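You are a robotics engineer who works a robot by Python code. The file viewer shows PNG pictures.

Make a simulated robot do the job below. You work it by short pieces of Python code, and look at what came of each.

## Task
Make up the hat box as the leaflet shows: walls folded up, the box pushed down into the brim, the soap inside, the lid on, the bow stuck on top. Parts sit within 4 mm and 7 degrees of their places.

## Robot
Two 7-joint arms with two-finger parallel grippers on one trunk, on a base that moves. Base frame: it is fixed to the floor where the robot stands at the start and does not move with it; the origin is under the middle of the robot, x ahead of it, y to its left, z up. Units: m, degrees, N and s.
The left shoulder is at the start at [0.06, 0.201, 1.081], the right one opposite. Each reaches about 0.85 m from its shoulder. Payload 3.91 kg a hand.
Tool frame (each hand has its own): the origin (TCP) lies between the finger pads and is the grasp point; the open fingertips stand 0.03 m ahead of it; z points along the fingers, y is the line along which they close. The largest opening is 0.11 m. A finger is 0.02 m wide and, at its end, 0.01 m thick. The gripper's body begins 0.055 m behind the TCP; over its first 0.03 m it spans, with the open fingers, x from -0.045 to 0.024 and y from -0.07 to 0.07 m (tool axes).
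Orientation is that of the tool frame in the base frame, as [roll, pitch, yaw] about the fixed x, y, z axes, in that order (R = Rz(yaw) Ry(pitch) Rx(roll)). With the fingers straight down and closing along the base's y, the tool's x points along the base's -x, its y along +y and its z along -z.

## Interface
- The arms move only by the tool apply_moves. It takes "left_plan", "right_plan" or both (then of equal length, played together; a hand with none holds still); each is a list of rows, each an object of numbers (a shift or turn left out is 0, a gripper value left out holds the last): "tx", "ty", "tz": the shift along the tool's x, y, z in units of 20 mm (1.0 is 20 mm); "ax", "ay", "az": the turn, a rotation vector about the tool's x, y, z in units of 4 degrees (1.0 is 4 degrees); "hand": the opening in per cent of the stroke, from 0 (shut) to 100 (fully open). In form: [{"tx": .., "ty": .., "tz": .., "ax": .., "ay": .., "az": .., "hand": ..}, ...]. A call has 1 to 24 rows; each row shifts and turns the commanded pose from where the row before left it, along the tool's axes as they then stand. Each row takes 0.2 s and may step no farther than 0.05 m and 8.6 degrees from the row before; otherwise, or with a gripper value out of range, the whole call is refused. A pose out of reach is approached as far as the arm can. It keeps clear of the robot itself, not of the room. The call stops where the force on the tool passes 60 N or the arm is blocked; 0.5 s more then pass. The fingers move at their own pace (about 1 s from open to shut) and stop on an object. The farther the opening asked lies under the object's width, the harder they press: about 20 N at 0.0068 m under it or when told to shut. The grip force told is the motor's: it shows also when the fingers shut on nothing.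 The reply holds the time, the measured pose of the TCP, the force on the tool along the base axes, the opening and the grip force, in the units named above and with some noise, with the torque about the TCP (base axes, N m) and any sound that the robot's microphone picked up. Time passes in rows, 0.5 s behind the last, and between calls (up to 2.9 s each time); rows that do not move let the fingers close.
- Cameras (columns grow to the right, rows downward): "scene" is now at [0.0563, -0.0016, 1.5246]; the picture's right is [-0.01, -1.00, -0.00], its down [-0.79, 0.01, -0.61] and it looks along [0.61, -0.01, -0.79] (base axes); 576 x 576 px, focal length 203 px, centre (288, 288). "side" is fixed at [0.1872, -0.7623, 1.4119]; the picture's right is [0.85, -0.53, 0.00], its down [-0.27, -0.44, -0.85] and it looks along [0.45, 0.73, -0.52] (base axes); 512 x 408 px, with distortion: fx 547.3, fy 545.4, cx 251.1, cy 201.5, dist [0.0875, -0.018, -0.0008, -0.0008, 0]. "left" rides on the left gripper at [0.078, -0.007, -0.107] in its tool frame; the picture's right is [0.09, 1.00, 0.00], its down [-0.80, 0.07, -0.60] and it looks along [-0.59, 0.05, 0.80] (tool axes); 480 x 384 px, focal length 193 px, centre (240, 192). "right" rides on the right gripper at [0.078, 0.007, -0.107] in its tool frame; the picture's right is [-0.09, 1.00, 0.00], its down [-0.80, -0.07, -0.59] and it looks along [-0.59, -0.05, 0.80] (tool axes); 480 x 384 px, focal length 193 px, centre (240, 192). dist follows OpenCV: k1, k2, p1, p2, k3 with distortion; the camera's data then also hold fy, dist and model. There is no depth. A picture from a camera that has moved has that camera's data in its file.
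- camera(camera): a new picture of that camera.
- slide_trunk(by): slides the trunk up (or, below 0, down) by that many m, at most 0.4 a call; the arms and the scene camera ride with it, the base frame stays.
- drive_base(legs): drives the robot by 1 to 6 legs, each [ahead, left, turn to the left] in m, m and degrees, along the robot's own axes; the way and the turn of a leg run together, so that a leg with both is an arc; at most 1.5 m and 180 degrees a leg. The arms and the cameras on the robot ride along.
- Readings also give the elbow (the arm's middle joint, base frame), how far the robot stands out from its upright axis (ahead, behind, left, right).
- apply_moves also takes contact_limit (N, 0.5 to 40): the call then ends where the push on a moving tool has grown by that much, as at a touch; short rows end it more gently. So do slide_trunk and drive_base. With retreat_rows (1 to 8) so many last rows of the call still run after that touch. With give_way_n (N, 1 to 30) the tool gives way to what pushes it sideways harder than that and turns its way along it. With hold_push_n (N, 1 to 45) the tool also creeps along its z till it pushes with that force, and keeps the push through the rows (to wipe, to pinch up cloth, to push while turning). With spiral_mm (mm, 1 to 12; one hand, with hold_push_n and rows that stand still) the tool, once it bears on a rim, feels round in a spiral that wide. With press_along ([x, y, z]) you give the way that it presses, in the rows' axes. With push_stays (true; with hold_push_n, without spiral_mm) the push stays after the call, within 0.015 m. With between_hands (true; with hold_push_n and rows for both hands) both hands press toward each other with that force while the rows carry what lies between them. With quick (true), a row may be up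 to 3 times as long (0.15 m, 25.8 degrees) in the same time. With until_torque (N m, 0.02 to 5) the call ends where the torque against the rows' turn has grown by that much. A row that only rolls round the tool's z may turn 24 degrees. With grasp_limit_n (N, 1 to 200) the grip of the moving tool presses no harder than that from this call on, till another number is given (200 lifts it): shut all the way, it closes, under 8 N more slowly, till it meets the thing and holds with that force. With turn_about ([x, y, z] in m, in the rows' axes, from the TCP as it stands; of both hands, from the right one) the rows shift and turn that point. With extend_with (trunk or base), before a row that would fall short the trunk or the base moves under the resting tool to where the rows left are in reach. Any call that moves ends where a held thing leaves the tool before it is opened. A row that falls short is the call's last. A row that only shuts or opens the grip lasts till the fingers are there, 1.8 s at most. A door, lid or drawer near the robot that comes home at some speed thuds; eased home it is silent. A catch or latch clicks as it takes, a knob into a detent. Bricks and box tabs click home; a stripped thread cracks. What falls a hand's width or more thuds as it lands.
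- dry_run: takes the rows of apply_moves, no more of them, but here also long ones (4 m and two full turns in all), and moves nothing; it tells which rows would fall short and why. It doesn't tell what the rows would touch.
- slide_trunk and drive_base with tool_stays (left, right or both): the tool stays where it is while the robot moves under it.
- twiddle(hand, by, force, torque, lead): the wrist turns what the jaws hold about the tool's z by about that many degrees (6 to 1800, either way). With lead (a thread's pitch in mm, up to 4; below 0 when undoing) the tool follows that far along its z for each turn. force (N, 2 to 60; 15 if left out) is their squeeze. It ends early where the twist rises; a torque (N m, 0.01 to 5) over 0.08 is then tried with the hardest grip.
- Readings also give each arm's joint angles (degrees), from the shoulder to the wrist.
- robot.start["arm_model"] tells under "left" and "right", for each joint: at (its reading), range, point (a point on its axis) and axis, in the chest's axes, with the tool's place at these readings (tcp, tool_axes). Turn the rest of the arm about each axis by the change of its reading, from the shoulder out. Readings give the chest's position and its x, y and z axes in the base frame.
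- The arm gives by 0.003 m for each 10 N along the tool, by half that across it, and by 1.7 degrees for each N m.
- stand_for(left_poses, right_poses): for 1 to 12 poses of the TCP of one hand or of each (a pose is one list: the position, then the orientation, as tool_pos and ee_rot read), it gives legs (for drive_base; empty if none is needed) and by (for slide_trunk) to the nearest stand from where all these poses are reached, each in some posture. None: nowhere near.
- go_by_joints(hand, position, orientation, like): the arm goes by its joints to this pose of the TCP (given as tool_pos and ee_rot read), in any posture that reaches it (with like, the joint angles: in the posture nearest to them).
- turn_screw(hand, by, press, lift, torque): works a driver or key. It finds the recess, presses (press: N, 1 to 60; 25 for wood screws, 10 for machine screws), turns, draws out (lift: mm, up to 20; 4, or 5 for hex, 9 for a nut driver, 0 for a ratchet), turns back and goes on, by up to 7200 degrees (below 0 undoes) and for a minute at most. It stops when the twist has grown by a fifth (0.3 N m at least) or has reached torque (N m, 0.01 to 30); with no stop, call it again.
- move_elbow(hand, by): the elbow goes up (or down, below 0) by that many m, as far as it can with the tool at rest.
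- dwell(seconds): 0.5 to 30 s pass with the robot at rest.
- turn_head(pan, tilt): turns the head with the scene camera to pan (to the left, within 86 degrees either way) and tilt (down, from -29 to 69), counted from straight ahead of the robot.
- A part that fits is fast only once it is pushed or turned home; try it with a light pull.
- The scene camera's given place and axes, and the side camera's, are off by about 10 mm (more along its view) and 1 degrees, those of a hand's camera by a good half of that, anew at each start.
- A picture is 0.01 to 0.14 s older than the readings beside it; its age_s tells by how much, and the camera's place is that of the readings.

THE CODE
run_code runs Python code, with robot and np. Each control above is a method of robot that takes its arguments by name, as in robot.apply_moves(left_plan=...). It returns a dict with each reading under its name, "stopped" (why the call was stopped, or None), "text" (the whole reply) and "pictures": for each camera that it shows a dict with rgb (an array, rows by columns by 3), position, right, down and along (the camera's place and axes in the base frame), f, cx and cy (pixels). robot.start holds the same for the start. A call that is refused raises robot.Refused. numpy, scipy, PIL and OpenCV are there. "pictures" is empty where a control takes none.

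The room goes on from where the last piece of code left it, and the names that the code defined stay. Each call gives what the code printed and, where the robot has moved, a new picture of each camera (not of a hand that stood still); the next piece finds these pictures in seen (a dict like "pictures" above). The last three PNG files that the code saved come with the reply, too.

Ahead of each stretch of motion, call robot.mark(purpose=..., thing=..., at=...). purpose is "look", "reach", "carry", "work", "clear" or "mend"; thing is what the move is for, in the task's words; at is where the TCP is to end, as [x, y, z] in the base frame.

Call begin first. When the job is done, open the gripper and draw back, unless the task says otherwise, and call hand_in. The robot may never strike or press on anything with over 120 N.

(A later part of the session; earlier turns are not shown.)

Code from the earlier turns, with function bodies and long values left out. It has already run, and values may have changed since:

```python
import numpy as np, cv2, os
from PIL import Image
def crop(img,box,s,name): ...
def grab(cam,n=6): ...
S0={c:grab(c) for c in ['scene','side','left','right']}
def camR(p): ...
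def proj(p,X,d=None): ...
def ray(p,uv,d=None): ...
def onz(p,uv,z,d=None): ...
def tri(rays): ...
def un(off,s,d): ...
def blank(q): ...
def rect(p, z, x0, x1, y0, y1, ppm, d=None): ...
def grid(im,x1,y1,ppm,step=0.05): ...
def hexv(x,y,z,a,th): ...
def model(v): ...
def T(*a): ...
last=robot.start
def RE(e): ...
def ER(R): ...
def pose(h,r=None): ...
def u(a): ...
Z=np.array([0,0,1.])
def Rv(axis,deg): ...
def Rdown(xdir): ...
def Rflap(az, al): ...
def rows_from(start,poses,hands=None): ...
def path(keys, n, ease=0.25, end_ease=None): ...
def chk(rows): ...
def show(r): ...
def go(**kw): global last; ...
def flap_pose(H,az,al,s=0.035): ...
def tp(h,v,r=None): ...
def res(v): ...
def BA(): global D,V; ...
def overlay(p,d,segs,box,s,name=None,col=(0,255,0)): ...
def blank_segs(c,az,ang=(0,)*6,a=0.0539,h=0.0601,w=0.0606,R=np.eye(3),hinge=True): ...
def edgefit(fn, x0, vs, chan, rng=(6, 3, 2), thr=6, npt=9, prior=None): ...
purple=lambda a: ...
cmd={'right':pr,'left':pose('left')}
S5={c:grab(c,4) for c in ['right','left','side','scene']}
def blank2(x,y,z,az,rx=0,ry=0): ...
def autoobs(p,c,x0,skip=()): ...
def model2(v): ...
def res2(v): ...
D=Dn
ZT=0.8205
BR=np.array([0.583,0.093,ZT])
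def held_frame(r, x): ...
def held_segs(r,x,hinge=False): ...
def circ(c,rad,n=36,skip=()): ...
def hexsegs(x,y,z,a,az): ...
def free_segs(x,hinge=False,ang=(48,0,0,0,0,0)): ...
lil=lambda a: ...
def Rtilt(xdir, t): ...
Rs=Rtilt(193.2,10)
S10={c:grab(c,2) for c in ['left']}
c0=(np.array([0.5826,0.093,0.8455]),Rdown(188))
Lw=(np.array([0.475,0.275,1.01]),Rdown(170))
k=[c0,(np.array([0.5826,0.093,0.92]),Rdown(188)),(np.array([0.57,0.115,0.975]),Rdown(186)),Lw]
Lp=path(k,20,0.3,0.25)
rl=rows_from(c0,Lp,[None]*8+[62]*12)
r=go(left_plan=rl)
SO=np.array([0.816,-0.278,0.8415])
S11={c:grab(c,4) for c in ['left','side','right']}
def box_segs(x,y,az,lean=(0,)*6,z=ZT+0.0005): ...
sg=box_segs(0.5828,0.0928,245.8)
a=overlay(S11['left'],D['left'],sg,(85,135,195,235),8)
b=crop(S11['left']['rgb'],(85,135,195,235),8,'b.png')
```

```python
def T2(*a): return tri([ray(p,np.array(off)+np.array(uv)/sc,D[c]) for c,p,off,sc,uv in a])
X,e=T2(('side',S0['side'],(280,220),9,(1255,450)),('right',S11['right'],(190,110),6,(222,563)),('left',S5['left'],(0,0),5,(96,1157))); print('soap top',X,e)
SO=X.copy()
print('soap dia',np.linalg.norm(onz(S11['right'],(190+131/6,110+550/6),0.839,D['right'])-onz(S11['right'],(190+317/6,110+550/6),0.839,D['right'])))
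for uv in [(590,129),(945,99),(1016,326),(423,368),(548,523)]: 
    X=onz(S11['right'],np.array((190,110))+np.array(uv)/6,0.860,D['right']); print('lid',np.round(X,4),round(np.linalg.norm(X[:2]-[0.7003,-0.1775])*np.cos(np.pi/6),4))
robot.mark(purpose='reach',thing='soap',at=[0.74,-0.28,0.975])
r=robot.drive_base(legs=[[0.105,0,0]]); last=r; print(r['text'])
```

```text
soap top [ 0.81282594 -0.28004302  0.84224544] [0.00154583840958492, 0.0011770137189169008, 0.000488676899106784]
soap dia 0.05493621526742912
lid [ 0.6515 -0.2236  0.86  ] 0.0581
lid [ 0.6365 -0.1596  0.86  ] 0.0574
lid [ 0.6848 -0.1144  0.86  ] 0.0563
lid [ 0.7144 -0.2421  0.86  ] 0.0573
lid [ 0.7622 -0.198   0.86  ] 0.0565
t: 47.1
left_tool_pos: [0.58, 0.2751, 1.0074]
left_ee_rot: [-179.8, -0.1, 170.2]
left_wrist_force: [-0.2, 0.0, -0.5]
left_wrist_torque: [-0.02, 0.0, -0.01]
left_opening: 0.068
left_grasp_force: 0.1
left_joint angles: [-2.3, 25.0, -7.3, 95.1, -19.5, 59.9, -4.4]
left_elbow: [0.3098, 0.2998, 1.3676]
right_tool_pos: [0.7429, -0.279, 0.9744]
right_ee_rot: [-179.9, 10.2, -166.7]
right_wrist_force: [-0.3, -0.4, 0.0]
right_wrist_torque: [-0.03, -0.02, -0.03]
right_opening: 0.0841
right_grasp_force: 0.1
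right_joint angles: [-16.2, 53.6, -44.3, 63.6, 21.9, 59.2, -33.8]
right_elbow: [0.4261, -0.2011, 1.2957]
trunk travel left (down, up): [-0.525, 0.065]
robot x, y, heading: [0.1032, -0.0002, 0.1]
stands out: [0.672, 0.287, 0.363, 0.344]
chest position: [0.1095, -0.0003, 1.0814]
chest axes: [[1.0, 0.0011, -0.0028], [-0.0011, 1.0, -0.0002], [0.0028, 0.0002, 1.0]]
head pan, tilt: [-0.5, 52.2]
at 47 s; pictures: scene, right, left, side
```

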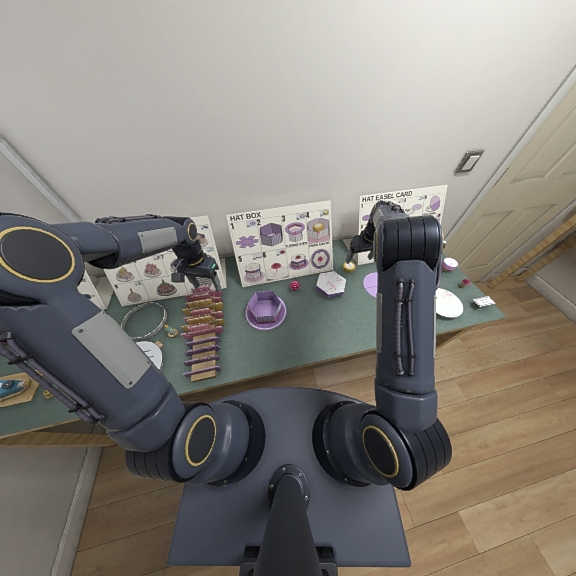

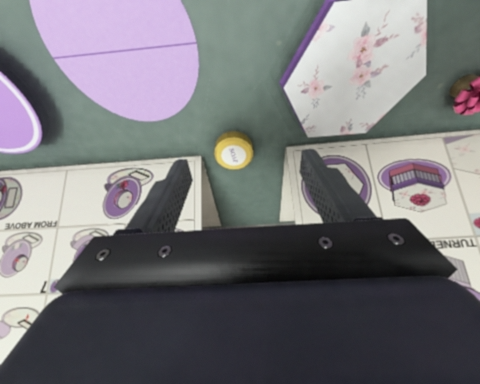

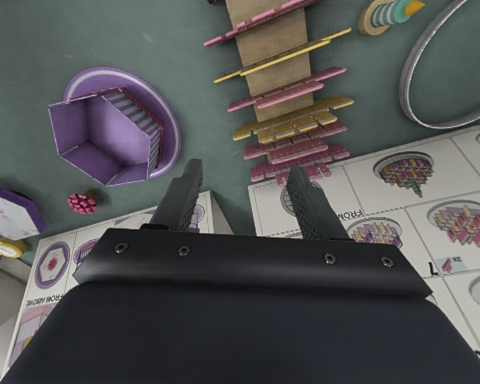

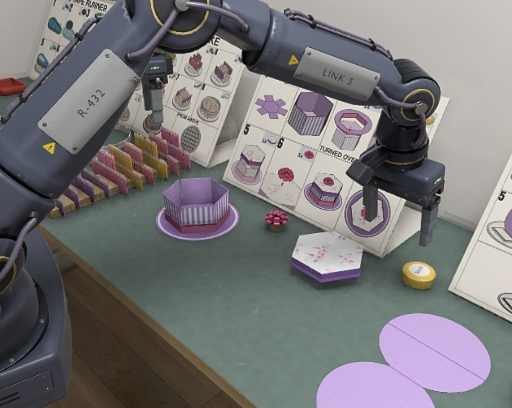

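```python
S12={c:grab(c,4) for c in ['left','right']}; r12=last
a=overlay(S12['right'],D['right'],circ(SO*[1,1,0]+Z*0.840,0.0275)+circ(SO*[1,1,0]+Z*ZT,0.0275)+hexsegs(0.7003,-0.1775,0.86,0.0574,193.2),(190,0,450,190),5,'a.png')
sg=box_segs(0.5828,0.0928,245.8,(1.5,)*6)
a=overlay(S12['left'],D['left'],sg+circ(BR+Z*0.0006,0.084),(35,55,195,225),6); b=crop(S12['left']['rgb'],(35,55,195,225),6,'b.png'); Image.fromarray(np.hstack([a,b])).save('b.png')
def blob(p,mask,seed):
    n,lab=cv2.connectedComponents(mask.astype(np.uint8)); l=lab[int(seed[1]),int(seed[0])]
    from scipy.ndimage import binary_fill_holes
    m=binary_fill_holes(lab==l); yy,xx=np.nonzero(m); return np.array([xx.mean()+0.5,yy.mean()+0.5]),m.sum()
im=S12['right']['rgb'].astype(int)
uv,n=blob(S12['right'],(im[...,2]>150)&(im[...,0]>170),(238,160)); print(uv,n,onz(S12['right'],uv,0.8415,D['right']))
```

```text
[233.42048193 155.73855422] 415 [ 0.8138137  -0.28007309  0.8415    ]
at 47 s; pictures: a.png, b.png
```

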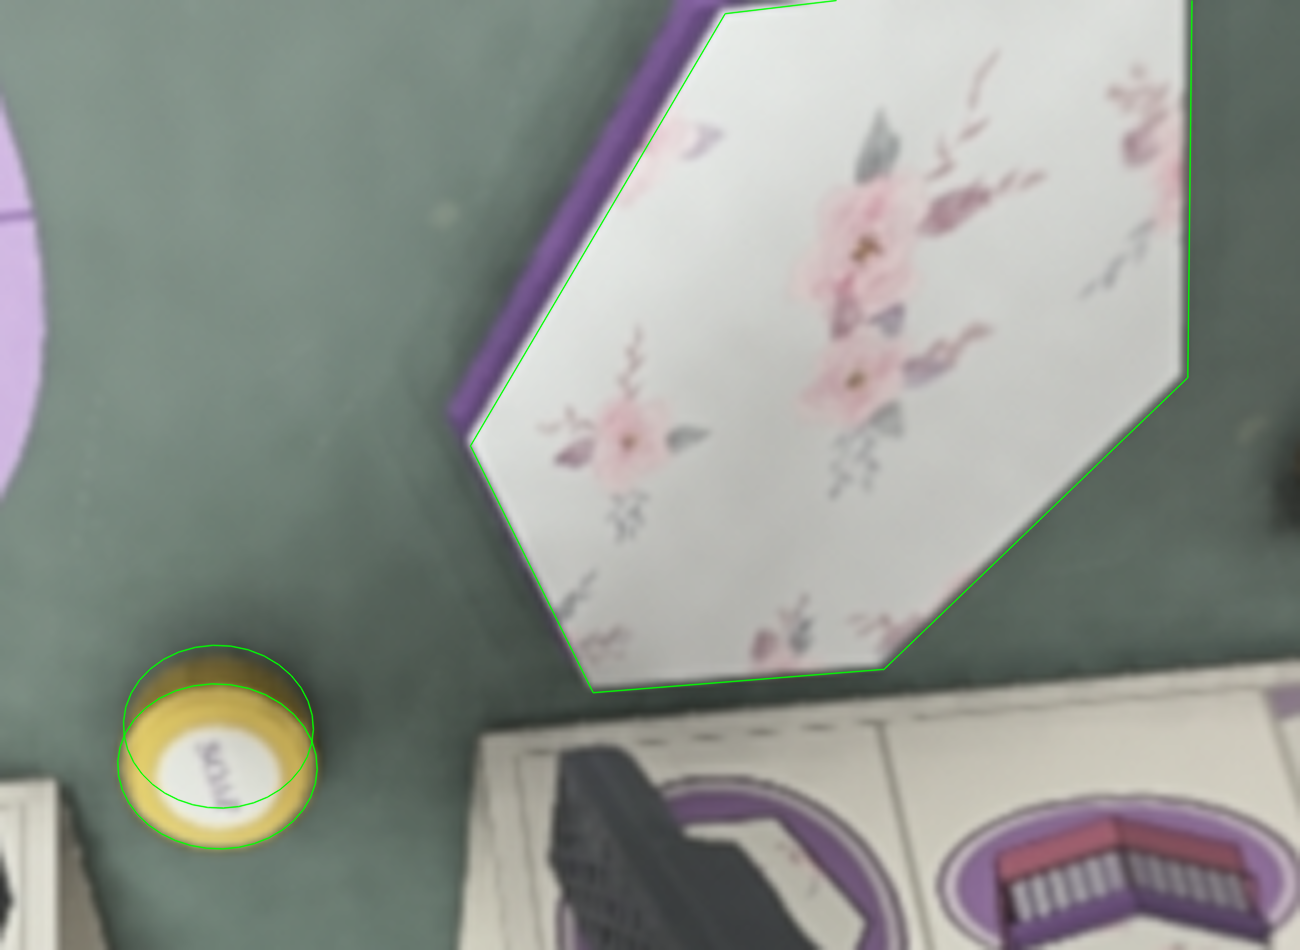

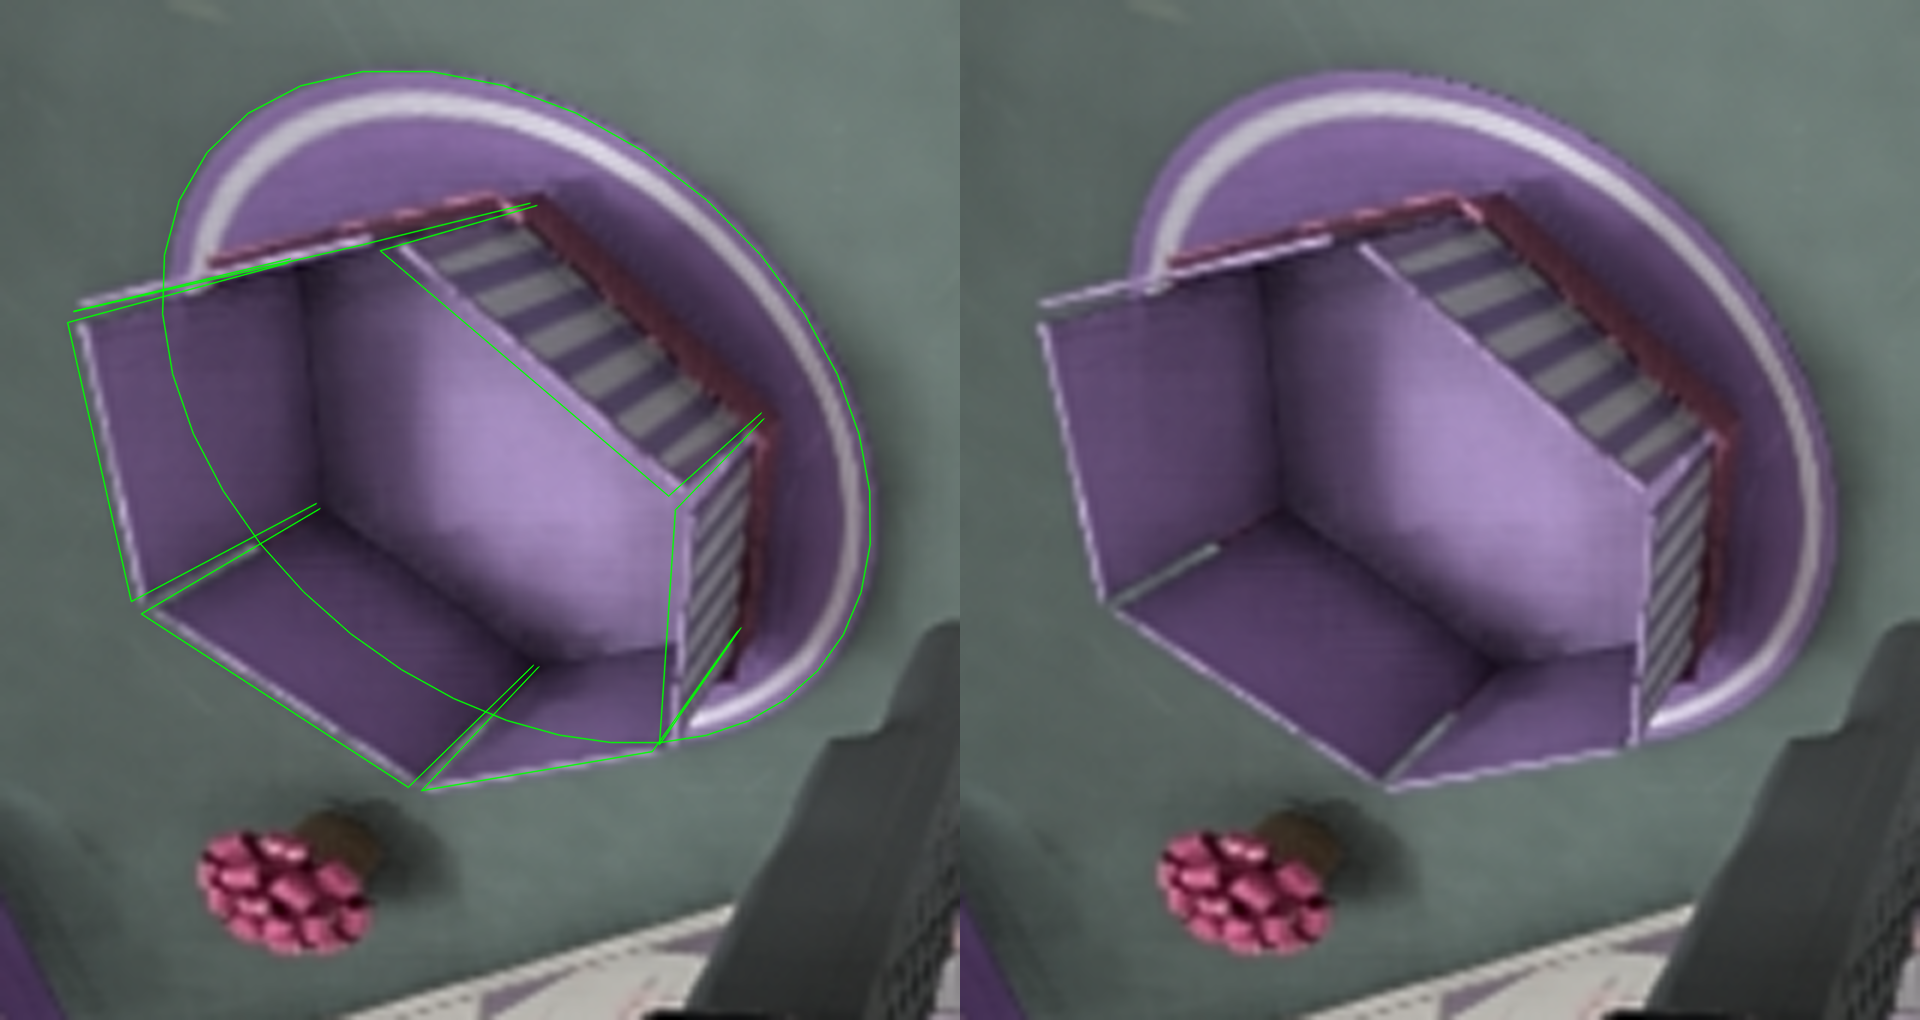

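```python
SO=np.array([0.8133,-0.280,0.834])
cmd['right']=pose('right'); cmd['left']=pose('left')
gs=(SO-Rs[:,2]*0.022,Rs); print(gs[0])
k=[cmd['right'],(gs[0]-Rs[:,2]*0.05+np.array([-0.003,0,0]),Rs),gs]
Rp=path(k,12,0.25,0.45); rr=rows_from(cmd['right'],Rp,[72]*12); print(chk(rr),robot.dry_run(right_plan=rr)['text'])
robot.mark(purpose='reach',thing='soap',at=[float(v) for v in gs[0]])
r=go(right_plan=rr); cmd['right']=gs
S13={c:grab(c,2) for c in ['right']}
overlay(S13['right'],D['right'],circ(SO*[1,1,0]+Z*0.840,0.0275),(150,90,340,240),6,'a.png');
```

```text
[ 0.80958068 -0.28087236  0.85566577]
(np.float64(0.0184), np.float64(0.05)) every row is in reach
left [0.5813, 0.2751, 1.0081] [-179.9, 0.0, 170.2] F [-0.2, 0.1, -0.3] open 0.068 grip 0.2
right [0.8108, -0.2809, 0.8569] [-179.9, 10.1, -166.7] F [0.0, 0.1, 0.5] open 0.0789 grip 0.0
t 49.8 stopped None
at 50 s; pictures: scene, right, side, a.png
```

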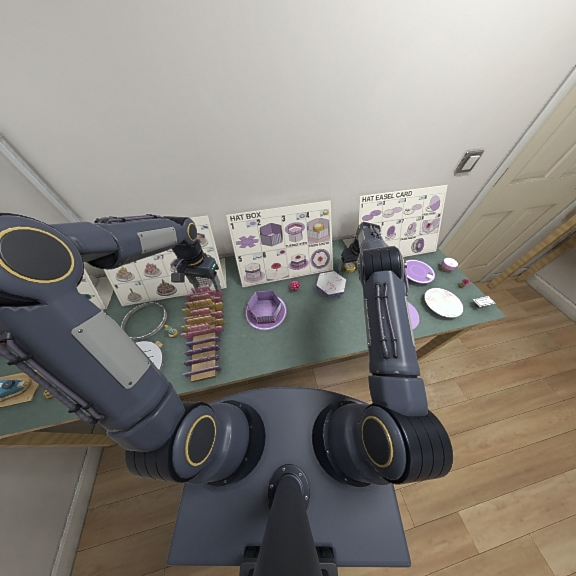

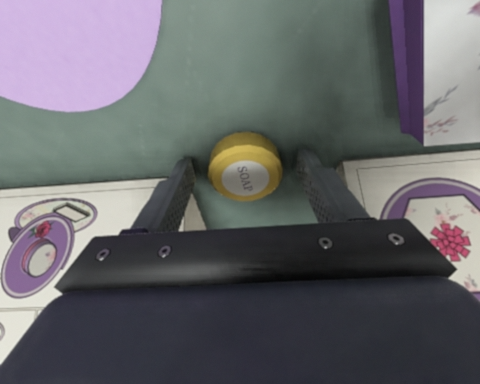

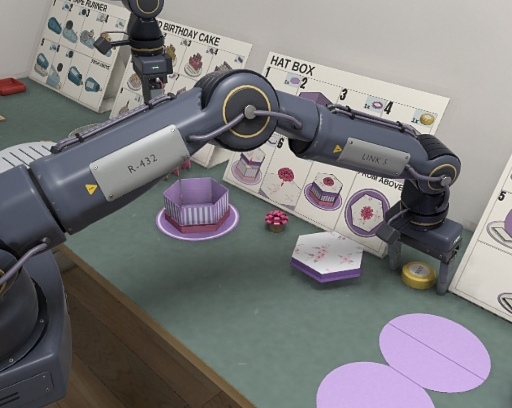

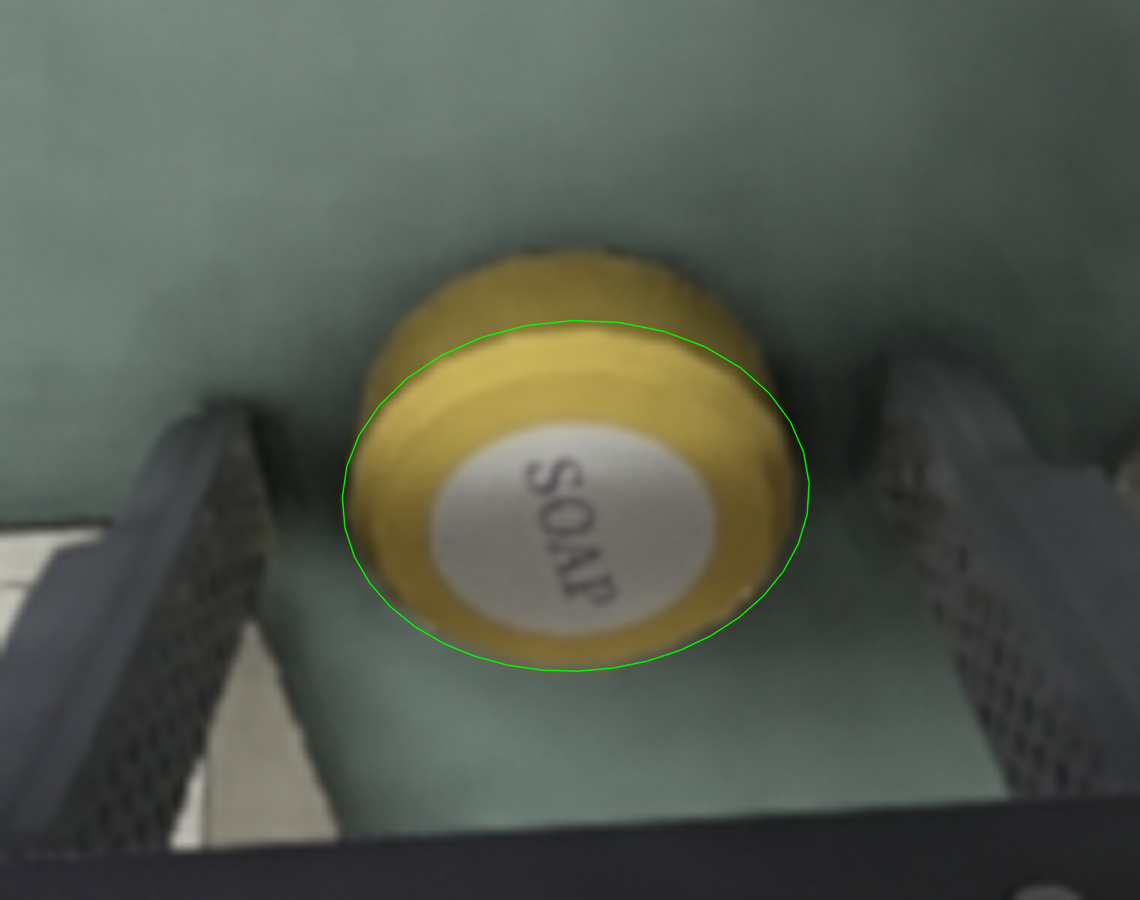

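```python
robot.mark(purpose='reach',thing='soap',at=[float(v) for v in gs[0]])
r=go(right_plan=[dict(hand=44)],grasp_limit_n=14)
p,R=pose('right'); so_t=R.T@(np.array([0.8133,-0.280,0.831])-p); so_t[1]=0; print('soap centre in tool',so_t); zg=p[2]
if r['right_opening']>0.048 and r['right_grasp_force']>5:
    Rb=Rtilt(215.8,10); BX=np.array([0.5828,0.093,0.831])
    dn=(BX-Rb@so_t,Rb); hv=(dn[0]+Z*0.072,Rb); print(dn[0])
    k=[cmd['right'],(gs[0]+np.array([-0.012,-0.002,0.05]),Rs),(np.array([0.75,-0.24,0.955]),Rtilt(197,10)),(np.array([0.605,0.04,0.96]),Rtilt(213,10)),hv]
    Rp=path(k,22,0.3,0.35); rr=rows_from(cmd['right'],Rp); t=robot.dry_run(right_plan=rr)['text']; print(chk(rr),t)
    if t.startswith('every'):
        robot.mark(purpose='carry',thing='soap',at=[float(v) for v in dn[0]])
        r=go(right_plan=rr); cmd['right']=hv; print(hv[0])
```

```text
left [0.5812, 0.2751, 1.0081] [-179.9, 0.0, 170.2] F [0.0, -0.2, -0.5] open 0.068 grip 0.1
right [0.8108, -0.281, 0.8574] [-179.8, 10.2, -166.7] F [-0.2, -0.5, -0.5] open 0.0527 grip 13.2
t 51.6 stopped None
soap centre in tool [0.00205413 0.         0.02645279]
[0.58071511 0.09149633 0.85740761]
(np.float64(0.037), np.float64(1.75)) every row is in reach
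left [0.5813, 0.2766, 1.0081] [-179.8, 0.0, 170.2] F [-0.1, 0.7, 0.9] open 0.068 grip 0.2
right [0.5808, 0.0929, 0.9306] [-179.8, 10.1, -144.3] F [0.0, 0.3, -0.8] open 0.0527 grip 13.3
t 57.0 stopped None
[0.58071511 0.09149633 0.92940761]
at 57 s; pictures: scene, right, side
```

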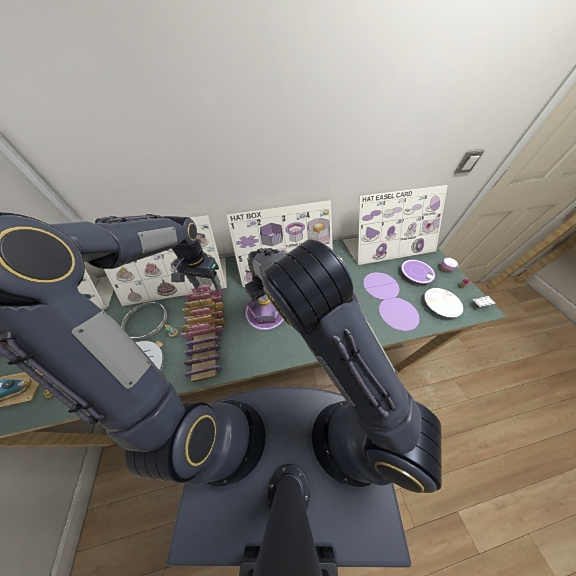

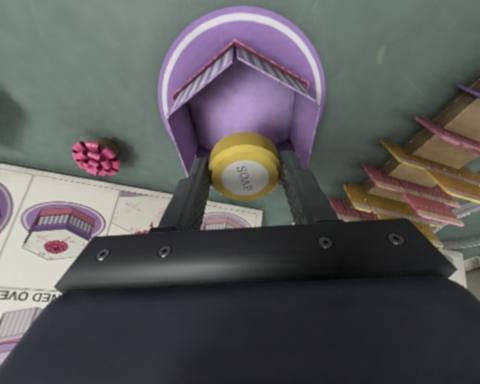

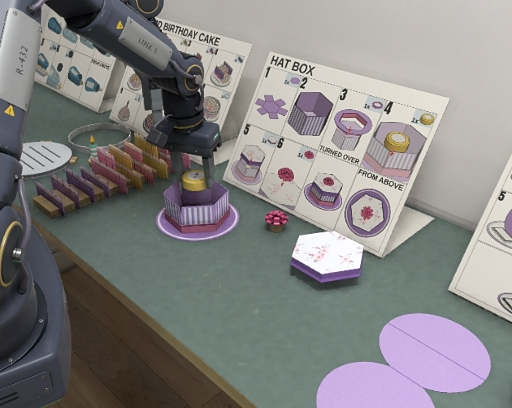

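```python
S14={c:grab(c,3) for c in ['right','left']}; r14=last
white=lambda a:a[...,1]
def ringfit(p,c,x0,rng=(3,2)):
    # the brim's white ring: both of its edges
    fn=lambda x:circ(np.array([x[0],x[1],x[2]]),0.0806,48)+circ(np.array([x[0],x[1],x[2]]),0.0757,48)
    return edgefit(fn,x0,[(p,D[c])],white,rng=rng,thr=10,npt=3,prior=lambda x:np.r_[(x[2]-0.8208)/0.0005])
for nm,p,c in (('L5',S5['left'],'left'),('L10',S10['left'],'left'),('L12',S12['left'],'left'),('L14',S14['left'],'left'),('R14',S14['right'],'right'),('side',S11['side'],'side')):
    x,n,e=ringfit(p,c,[0.5826,0.093,0.8208],rng=(1.5,1.5)); print(nm,np.round(x,4),n,round(e,2))
sg=box_segs(0.5828,0.0928,245.8,(1.5,)*6,z=0.8195)
p,R=pose('right'); sc=p+R@so_t
overlay(S14['right'],D['right'],sg+circ(BR+Z*0.0006,0.0806)+circ(BR+Z*0.0006,0.0757)+circ(sc+Z*0.009,0.027),(140,0,350,230),5,'a.png');
```

```text
L5 [0.5825 0.0921 0.8195] 271 0.24
L10 [0.5835 0.0926 0.8206] 91 0.22
L12 [0.5834 0.0942 0.8208] 183 0.24
L14 [0.5835 0.0929 0.8207] 185 0.25
R14 [0.5833 0.0937 0.8195] 98 0.38
side [0.5836 0.0919 0.8208] 197 0.23
at 57 s; pictures: a.png
```

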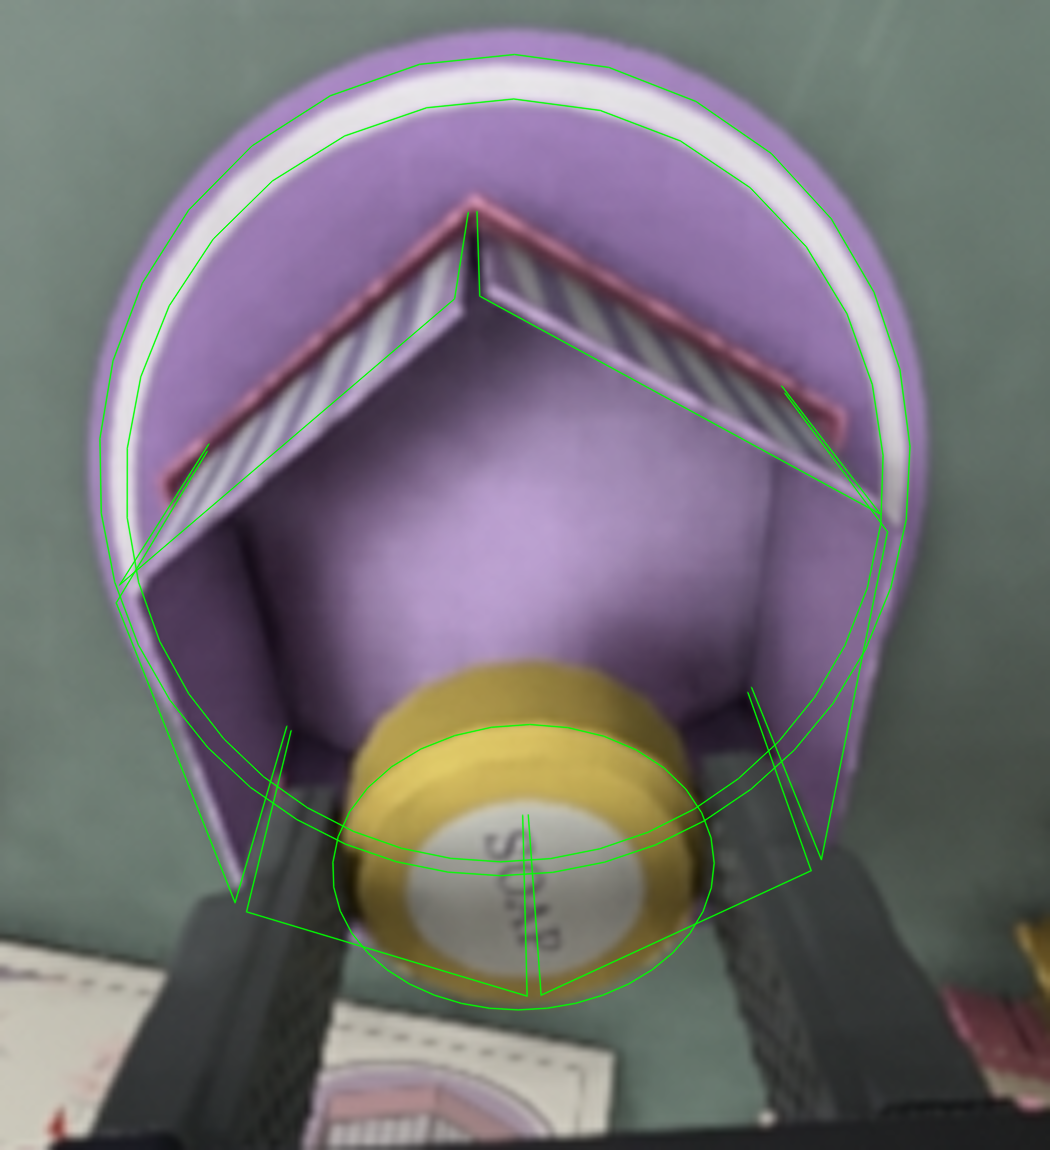

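```python
dn2=(dn[0]+np.array([0.0005,-0.0003,-0.0005]),Rb)
Rp=path([cmd['right'],dn2],11,0.25,0.6)
r=go(right_plan=rows_from(cmd['right'],Rp)+[dict(tz=0.)]*2); cmd['right']=dn2
p,R=pose('right'); print('soap centre',p+R@so_t, 'grasp z',zg)
```

```text
left [0.5813, 0.2766, 1.0081] [-179.8, 0.0, 170.2] F [-0.2, 0.1, 0.5] open 0.068 grip 0.1
right [0.5813, 0.0913, 0.8576] [-179.8, 10.1, -144.4] F [1.0, -0.8, 0.2] open 0.0527 grip 13.1
t 59.7 stopped None
soap centre [0.58348132 0.09274811 0.83119708] grasp z 0.8574
at 60 s; pictures: scene, right, side
```

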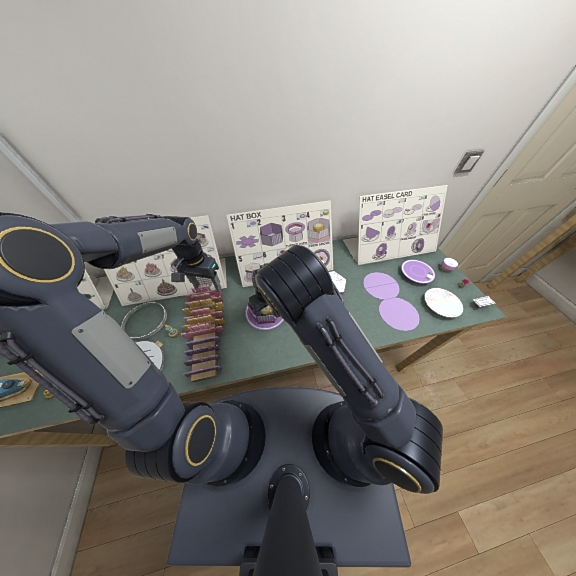

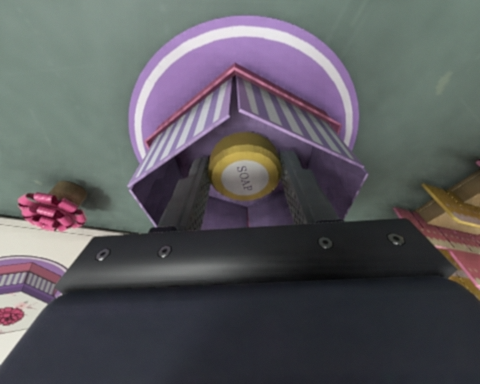

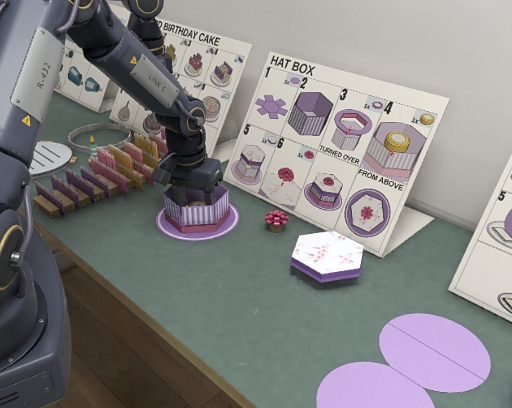

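```python
LC=np.array([0.7003,-0.178,0.860]); AZL=193.2
Rl=Rdown(AZL); DG=0.0355
hl=(LC+DG*u(AZL)+Z*0.048,Rl)
p,R=cmd['right']
k=[(p,R),(p+Z*0.062,R),(p+np.array([0.008,-0.03,0.098]),Rtilt(213,9)),(hl[0]+np.array([-0.012,0.04,0.03]),Rtilt(196,1.5)),hl]
Rp=[(p,R)]*3+path(k,21,0.3,0.3)
rr=rows_from(cmd['right'],Rp,[57]*12+[100]*12); t=robot.dry_run(right_plan=rr)['text']; print(chk(rr),t)
print(np.round([q[0] for q in Rp[8:14]],3))
robot.mark(purpose='clear',thing='soap',at=[float(v) for v in hl[0]])
r=go(right_plan=rr); cmd['right']=hl; print(hl[0])
```

```text
(np.float64(0.0296), np.float64(2.19)) every row is in reach
[[ 0.582  0.088  0.93 ]
 [ 0.587  0.069  0.952]
 [ 0.593  0.049  0.955]
 [ 0.599  0.027  0.954]
 [ 0.607  0.003  0.953]
 [ 0.615 -0.023  0.952]]
left [0.5813, 0.2761, 1.0082] [-179.8, 0.0, 170.2] F [-0.7, -0.4, -0.2] open 0.068 grip 0.1
right [0.6668, -0.1862, 0.9095] [179.8, 0.1, -166.7] F [-0.7, 0.0, 0.5] open 0.1095 grip 0.1
t 66.0 stopped None
[ 0.66573795 -0.18610646  0.908     ]
at 66 s; pictures: scene, right, side
```

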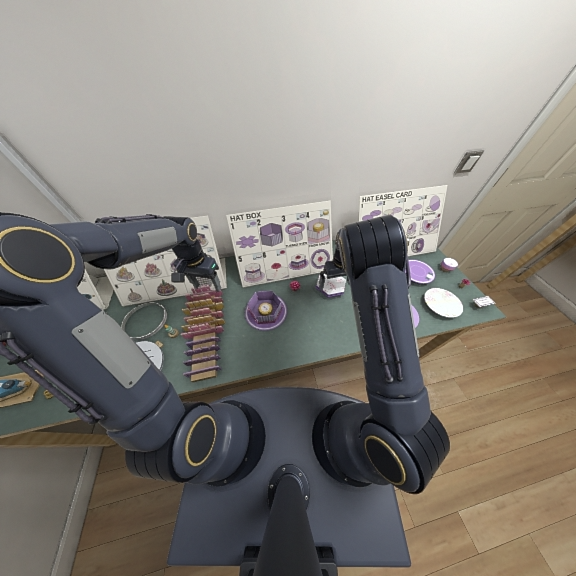

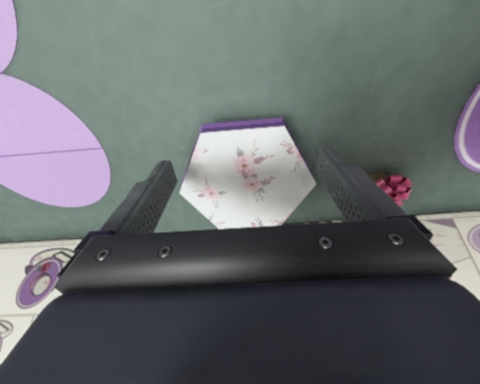

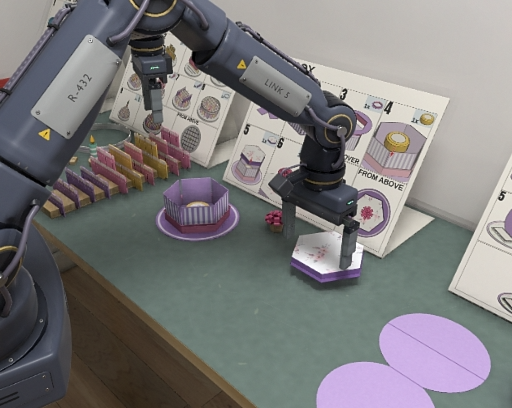

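```python
S15={c:grab(c,4) for c in ['right','left','side','scene']}; r15=last
bright=lambda a:a[...,1]
lidfn=lambda x:hexsegs(x[0],x[1],x[2],x[4],x[3])
for nm,vs in (('R15',[(S15['right'],D['right'])]),('R12',[(S12['right'],D['right'])]),('R11',[(S11['right'],D['right'])]),('side',[(S11['side'],D['side'])])):
    x,n,e=edgefit(lidfn,[0.7003,-0.178,0.86,193.2,0.0572],vs,bright,rng=(3,2),thr=12,npt=15,prior=lambda x:np.r_[(x[2]-0.86)/0.0001]); print(nm,np.round(x,4),n,round(e,2))
x,n,e=edgefit(lidfn,[0.7003,-0.178,0.86,193.2,0.0572],[(S15['right'],D['right']),(S12['right'],D['right']),(S11['right'],D['right']),(S11['side'],D['side']),(S5['left'],D['left'])],bright,rng=(3,2),thr=12,npt=15); print('all',np.round(x,4),n,round(e,2))
sg=hexsegs(x[0],x[1],x[2],x[4],x[3])+hexsegs(x[0],x[1],x[2]-0.010,x[4],x[3])+hexsegs(x[0],x[1],x[2]-0.016,0.060,x[3])
a=overlay(S15['right'],D['right'],sg,(150,105,345,235),6); b=crop(S15['right']['rgb'],(150,105,345,235),6,'a.png'); Image.fromarray(np.vstack([a,b])).save('a.png')
overlay(S11['side'],D['side'],sg,(280,222,375,292),12,'b.png')
BX=np.array([0.5834,0.0933,0.0])
a=overlay(S15['left'],D['left'],circ(BX+Z*0.840,0.0265),(35,55,195,225),6)
b=overlay(S15['scene'],D['scene'],circ(BX+Z*0.840,0.0265),(240,285,291,336),20)
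Image.fromarray(np.hstack([a,b])).save('c.png')
```

```text
R15 [ 6.997000e-01 -1.775000e-01  8.600000e-01  1.930151e+02  5.680000e-02] 71 0.05
R12 [ 6.998000e-01 -1.788000e-01  8.600000e-01  1.928991e+02  5.700000e-02] 70 0.03
R11 [ 6.998000e-01 -1.786000e-01  8.600000e-01  1.929845e+02  5.710000e-02] 77 0.0
side [ 7.005000e-01 -1.772000e-01  8.600000e-01  1.929425e+02  5.700000e-02] 63 0.05
all [ 7.000000e-01 -1.782000e-01  8.595000e-01  1.929424e+02  5.710000e-02] 334 0.25
at 66 s; pictures: a.png, b.png, c.png
```

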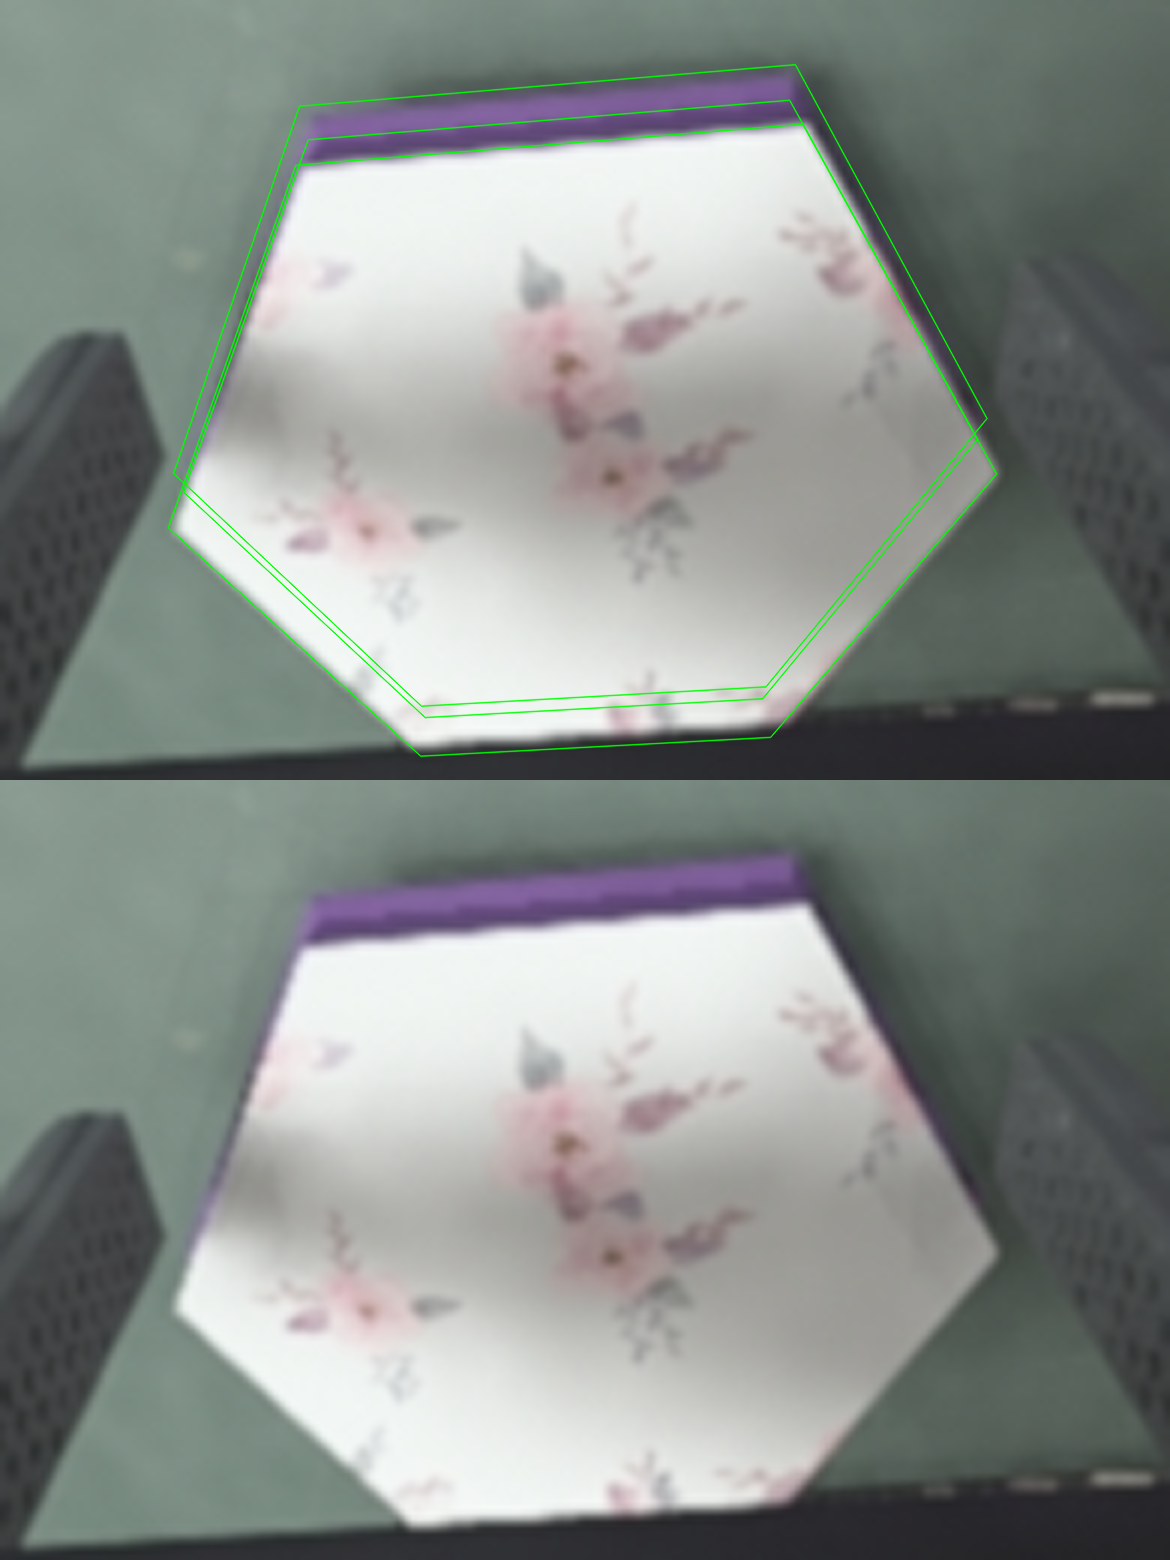

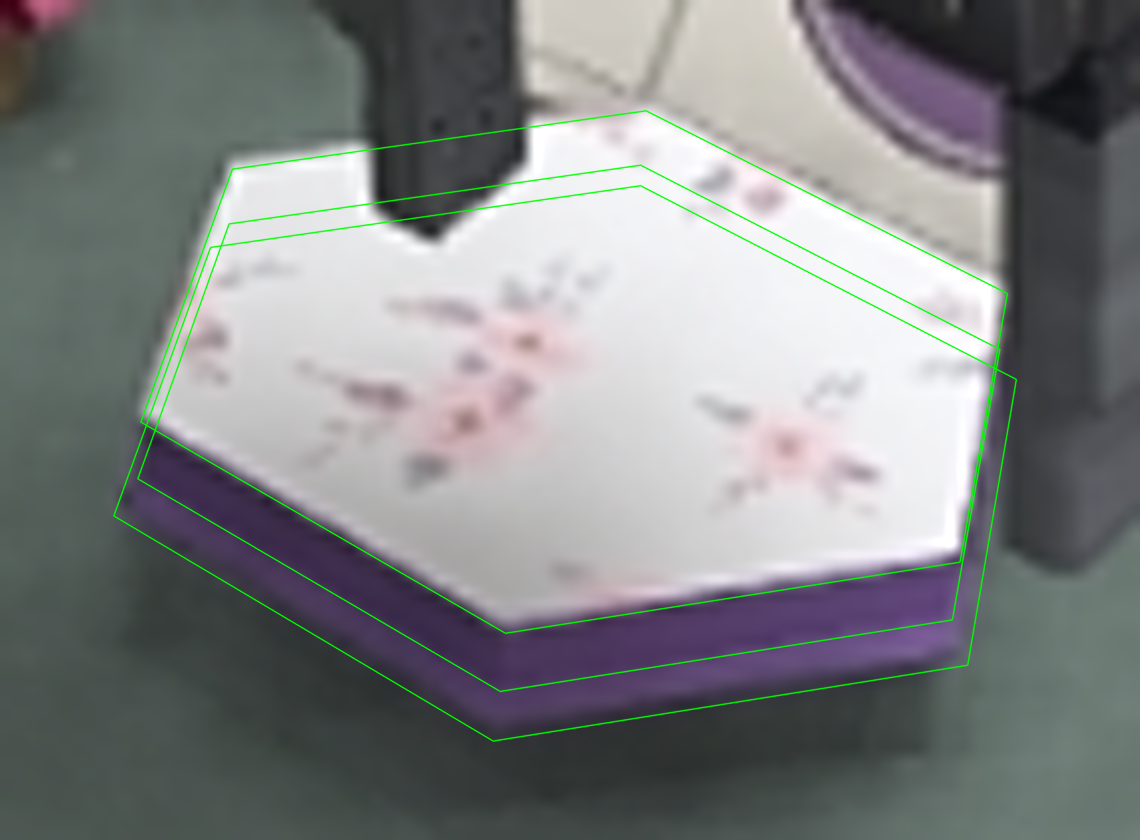

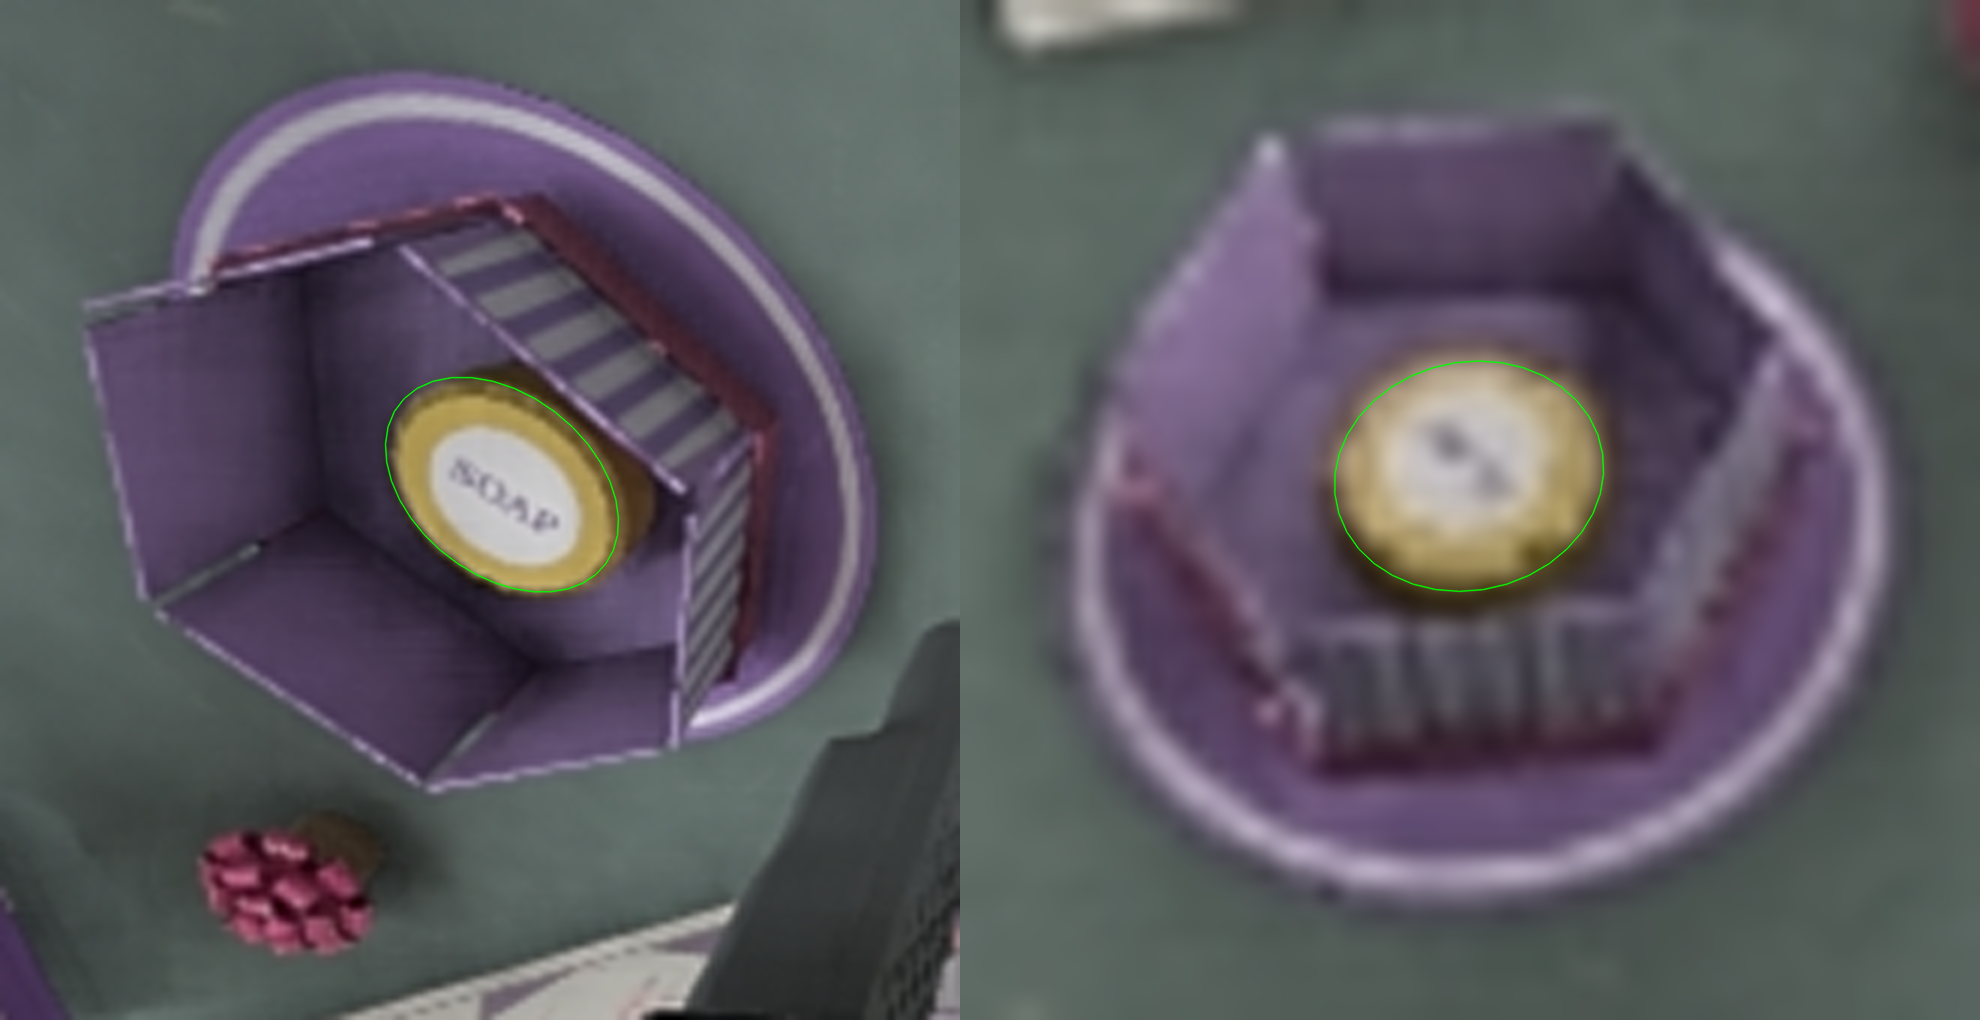

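```python
AZL=193.0; Rl=Rdown(AZL)
gl=(np.array([0.6644,-0.1857,0.8795]),Rl)
robot.mark(purpose='reach',thing='lid',at=[float(v) for v in gl[0]])
r=go(right_plan=rows_from(cmd['right'],path([cmd['right'],gl],6,0.25,0.5))); cmd['right']=gl
S16={c:grab(c,2) for c in ['right']}; r16=last
x,n,e=edgefit(lidfn,[0.6997,-0.1777,0.86,193.0,0.0568],[(S16['right'],D['right'])],bright,rng=(3,2),thr=12,npt=15,prior=lambda x:np.r_[(x[4]-0.0569)/0.00002]); print(np.round(x,4),n,e)
p,R=pose('right'); lt=R.T@(x[:3]-p); print('lid top centre in tool',lt)
w=2*(0.0569/np.cos(np.pi/6)-(-lt[0]-0.010)*np.tan(np.pi/6)); print('width at the fingers',w)
if abs(r['right_wrist_force'][2])<2.5 and abs(lt[1])<0.0025:
    hnd=(w-0.005)/0.11*100
    r=go(right_plan=[dict(hand=97),dict(hand=94),dict(hand=hnd+1.5),dict(hand=hnd),dict(hand=hnd),dict(hand=hnd)]); print(hnd)
    S17={c:grab(c,2) for c in ['right']}
    x,n,e=edgefit(lidfn,x,[(S17['right'],D['right'])],bright,rng=(4,2),thr=12,npt=15,prior=lambda x:np.r_[(x[4]-0.0569)/0.00002]); print(np.round(x,4),n,e)
    p,R=pose('right'); print('lid top centre in tool',R.T@(x[:3]-p))
```

```text
left [0.5813, 0.2761, 1.0082] [-179.8, 0.0, 170.2] F [-0.1, -0.2, -0.2] open 0.068 grip 0.1
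right [0.6627, -0.1857, 0.8796] [180.0, 0.0, -167.3] F [-0.2, -0.1, 0.2] open 0.1095 grip 0.1
t 67.5 stopped None
[ 7.001000e-01 -1.770000e-01  8.588000e-01  1.930317e+02  5.690000e-02] 41 0.05426440492855713
lid top centre in tool [-0.03841181  0.00021322  0.02082614]
width at the fingers 0.09859779313560549
left [0.5813, 0.2761, 1.0082] [-179.8, 0.0, 170.2] F [-0.3, 1.0, 0.0] open 0.068 grip 0.1
right [0.6632, -0.1851, 0.8808] [-179.9, 0.1, -167.3] F [0.3, 0.0, 1.9] open 0.0989 grip 10.3
t 69.7 stopped None
85.08890285055044
[ 6.995000e-01 -1.751000e-01  8.591000e-01  1.929582e+02  5.690000e-02] 37 0.18823765653407593
lid top centre in tool [-0.03754388  0.00184524  0.02175784]
at 70 s; pictures: scene, right, side
```

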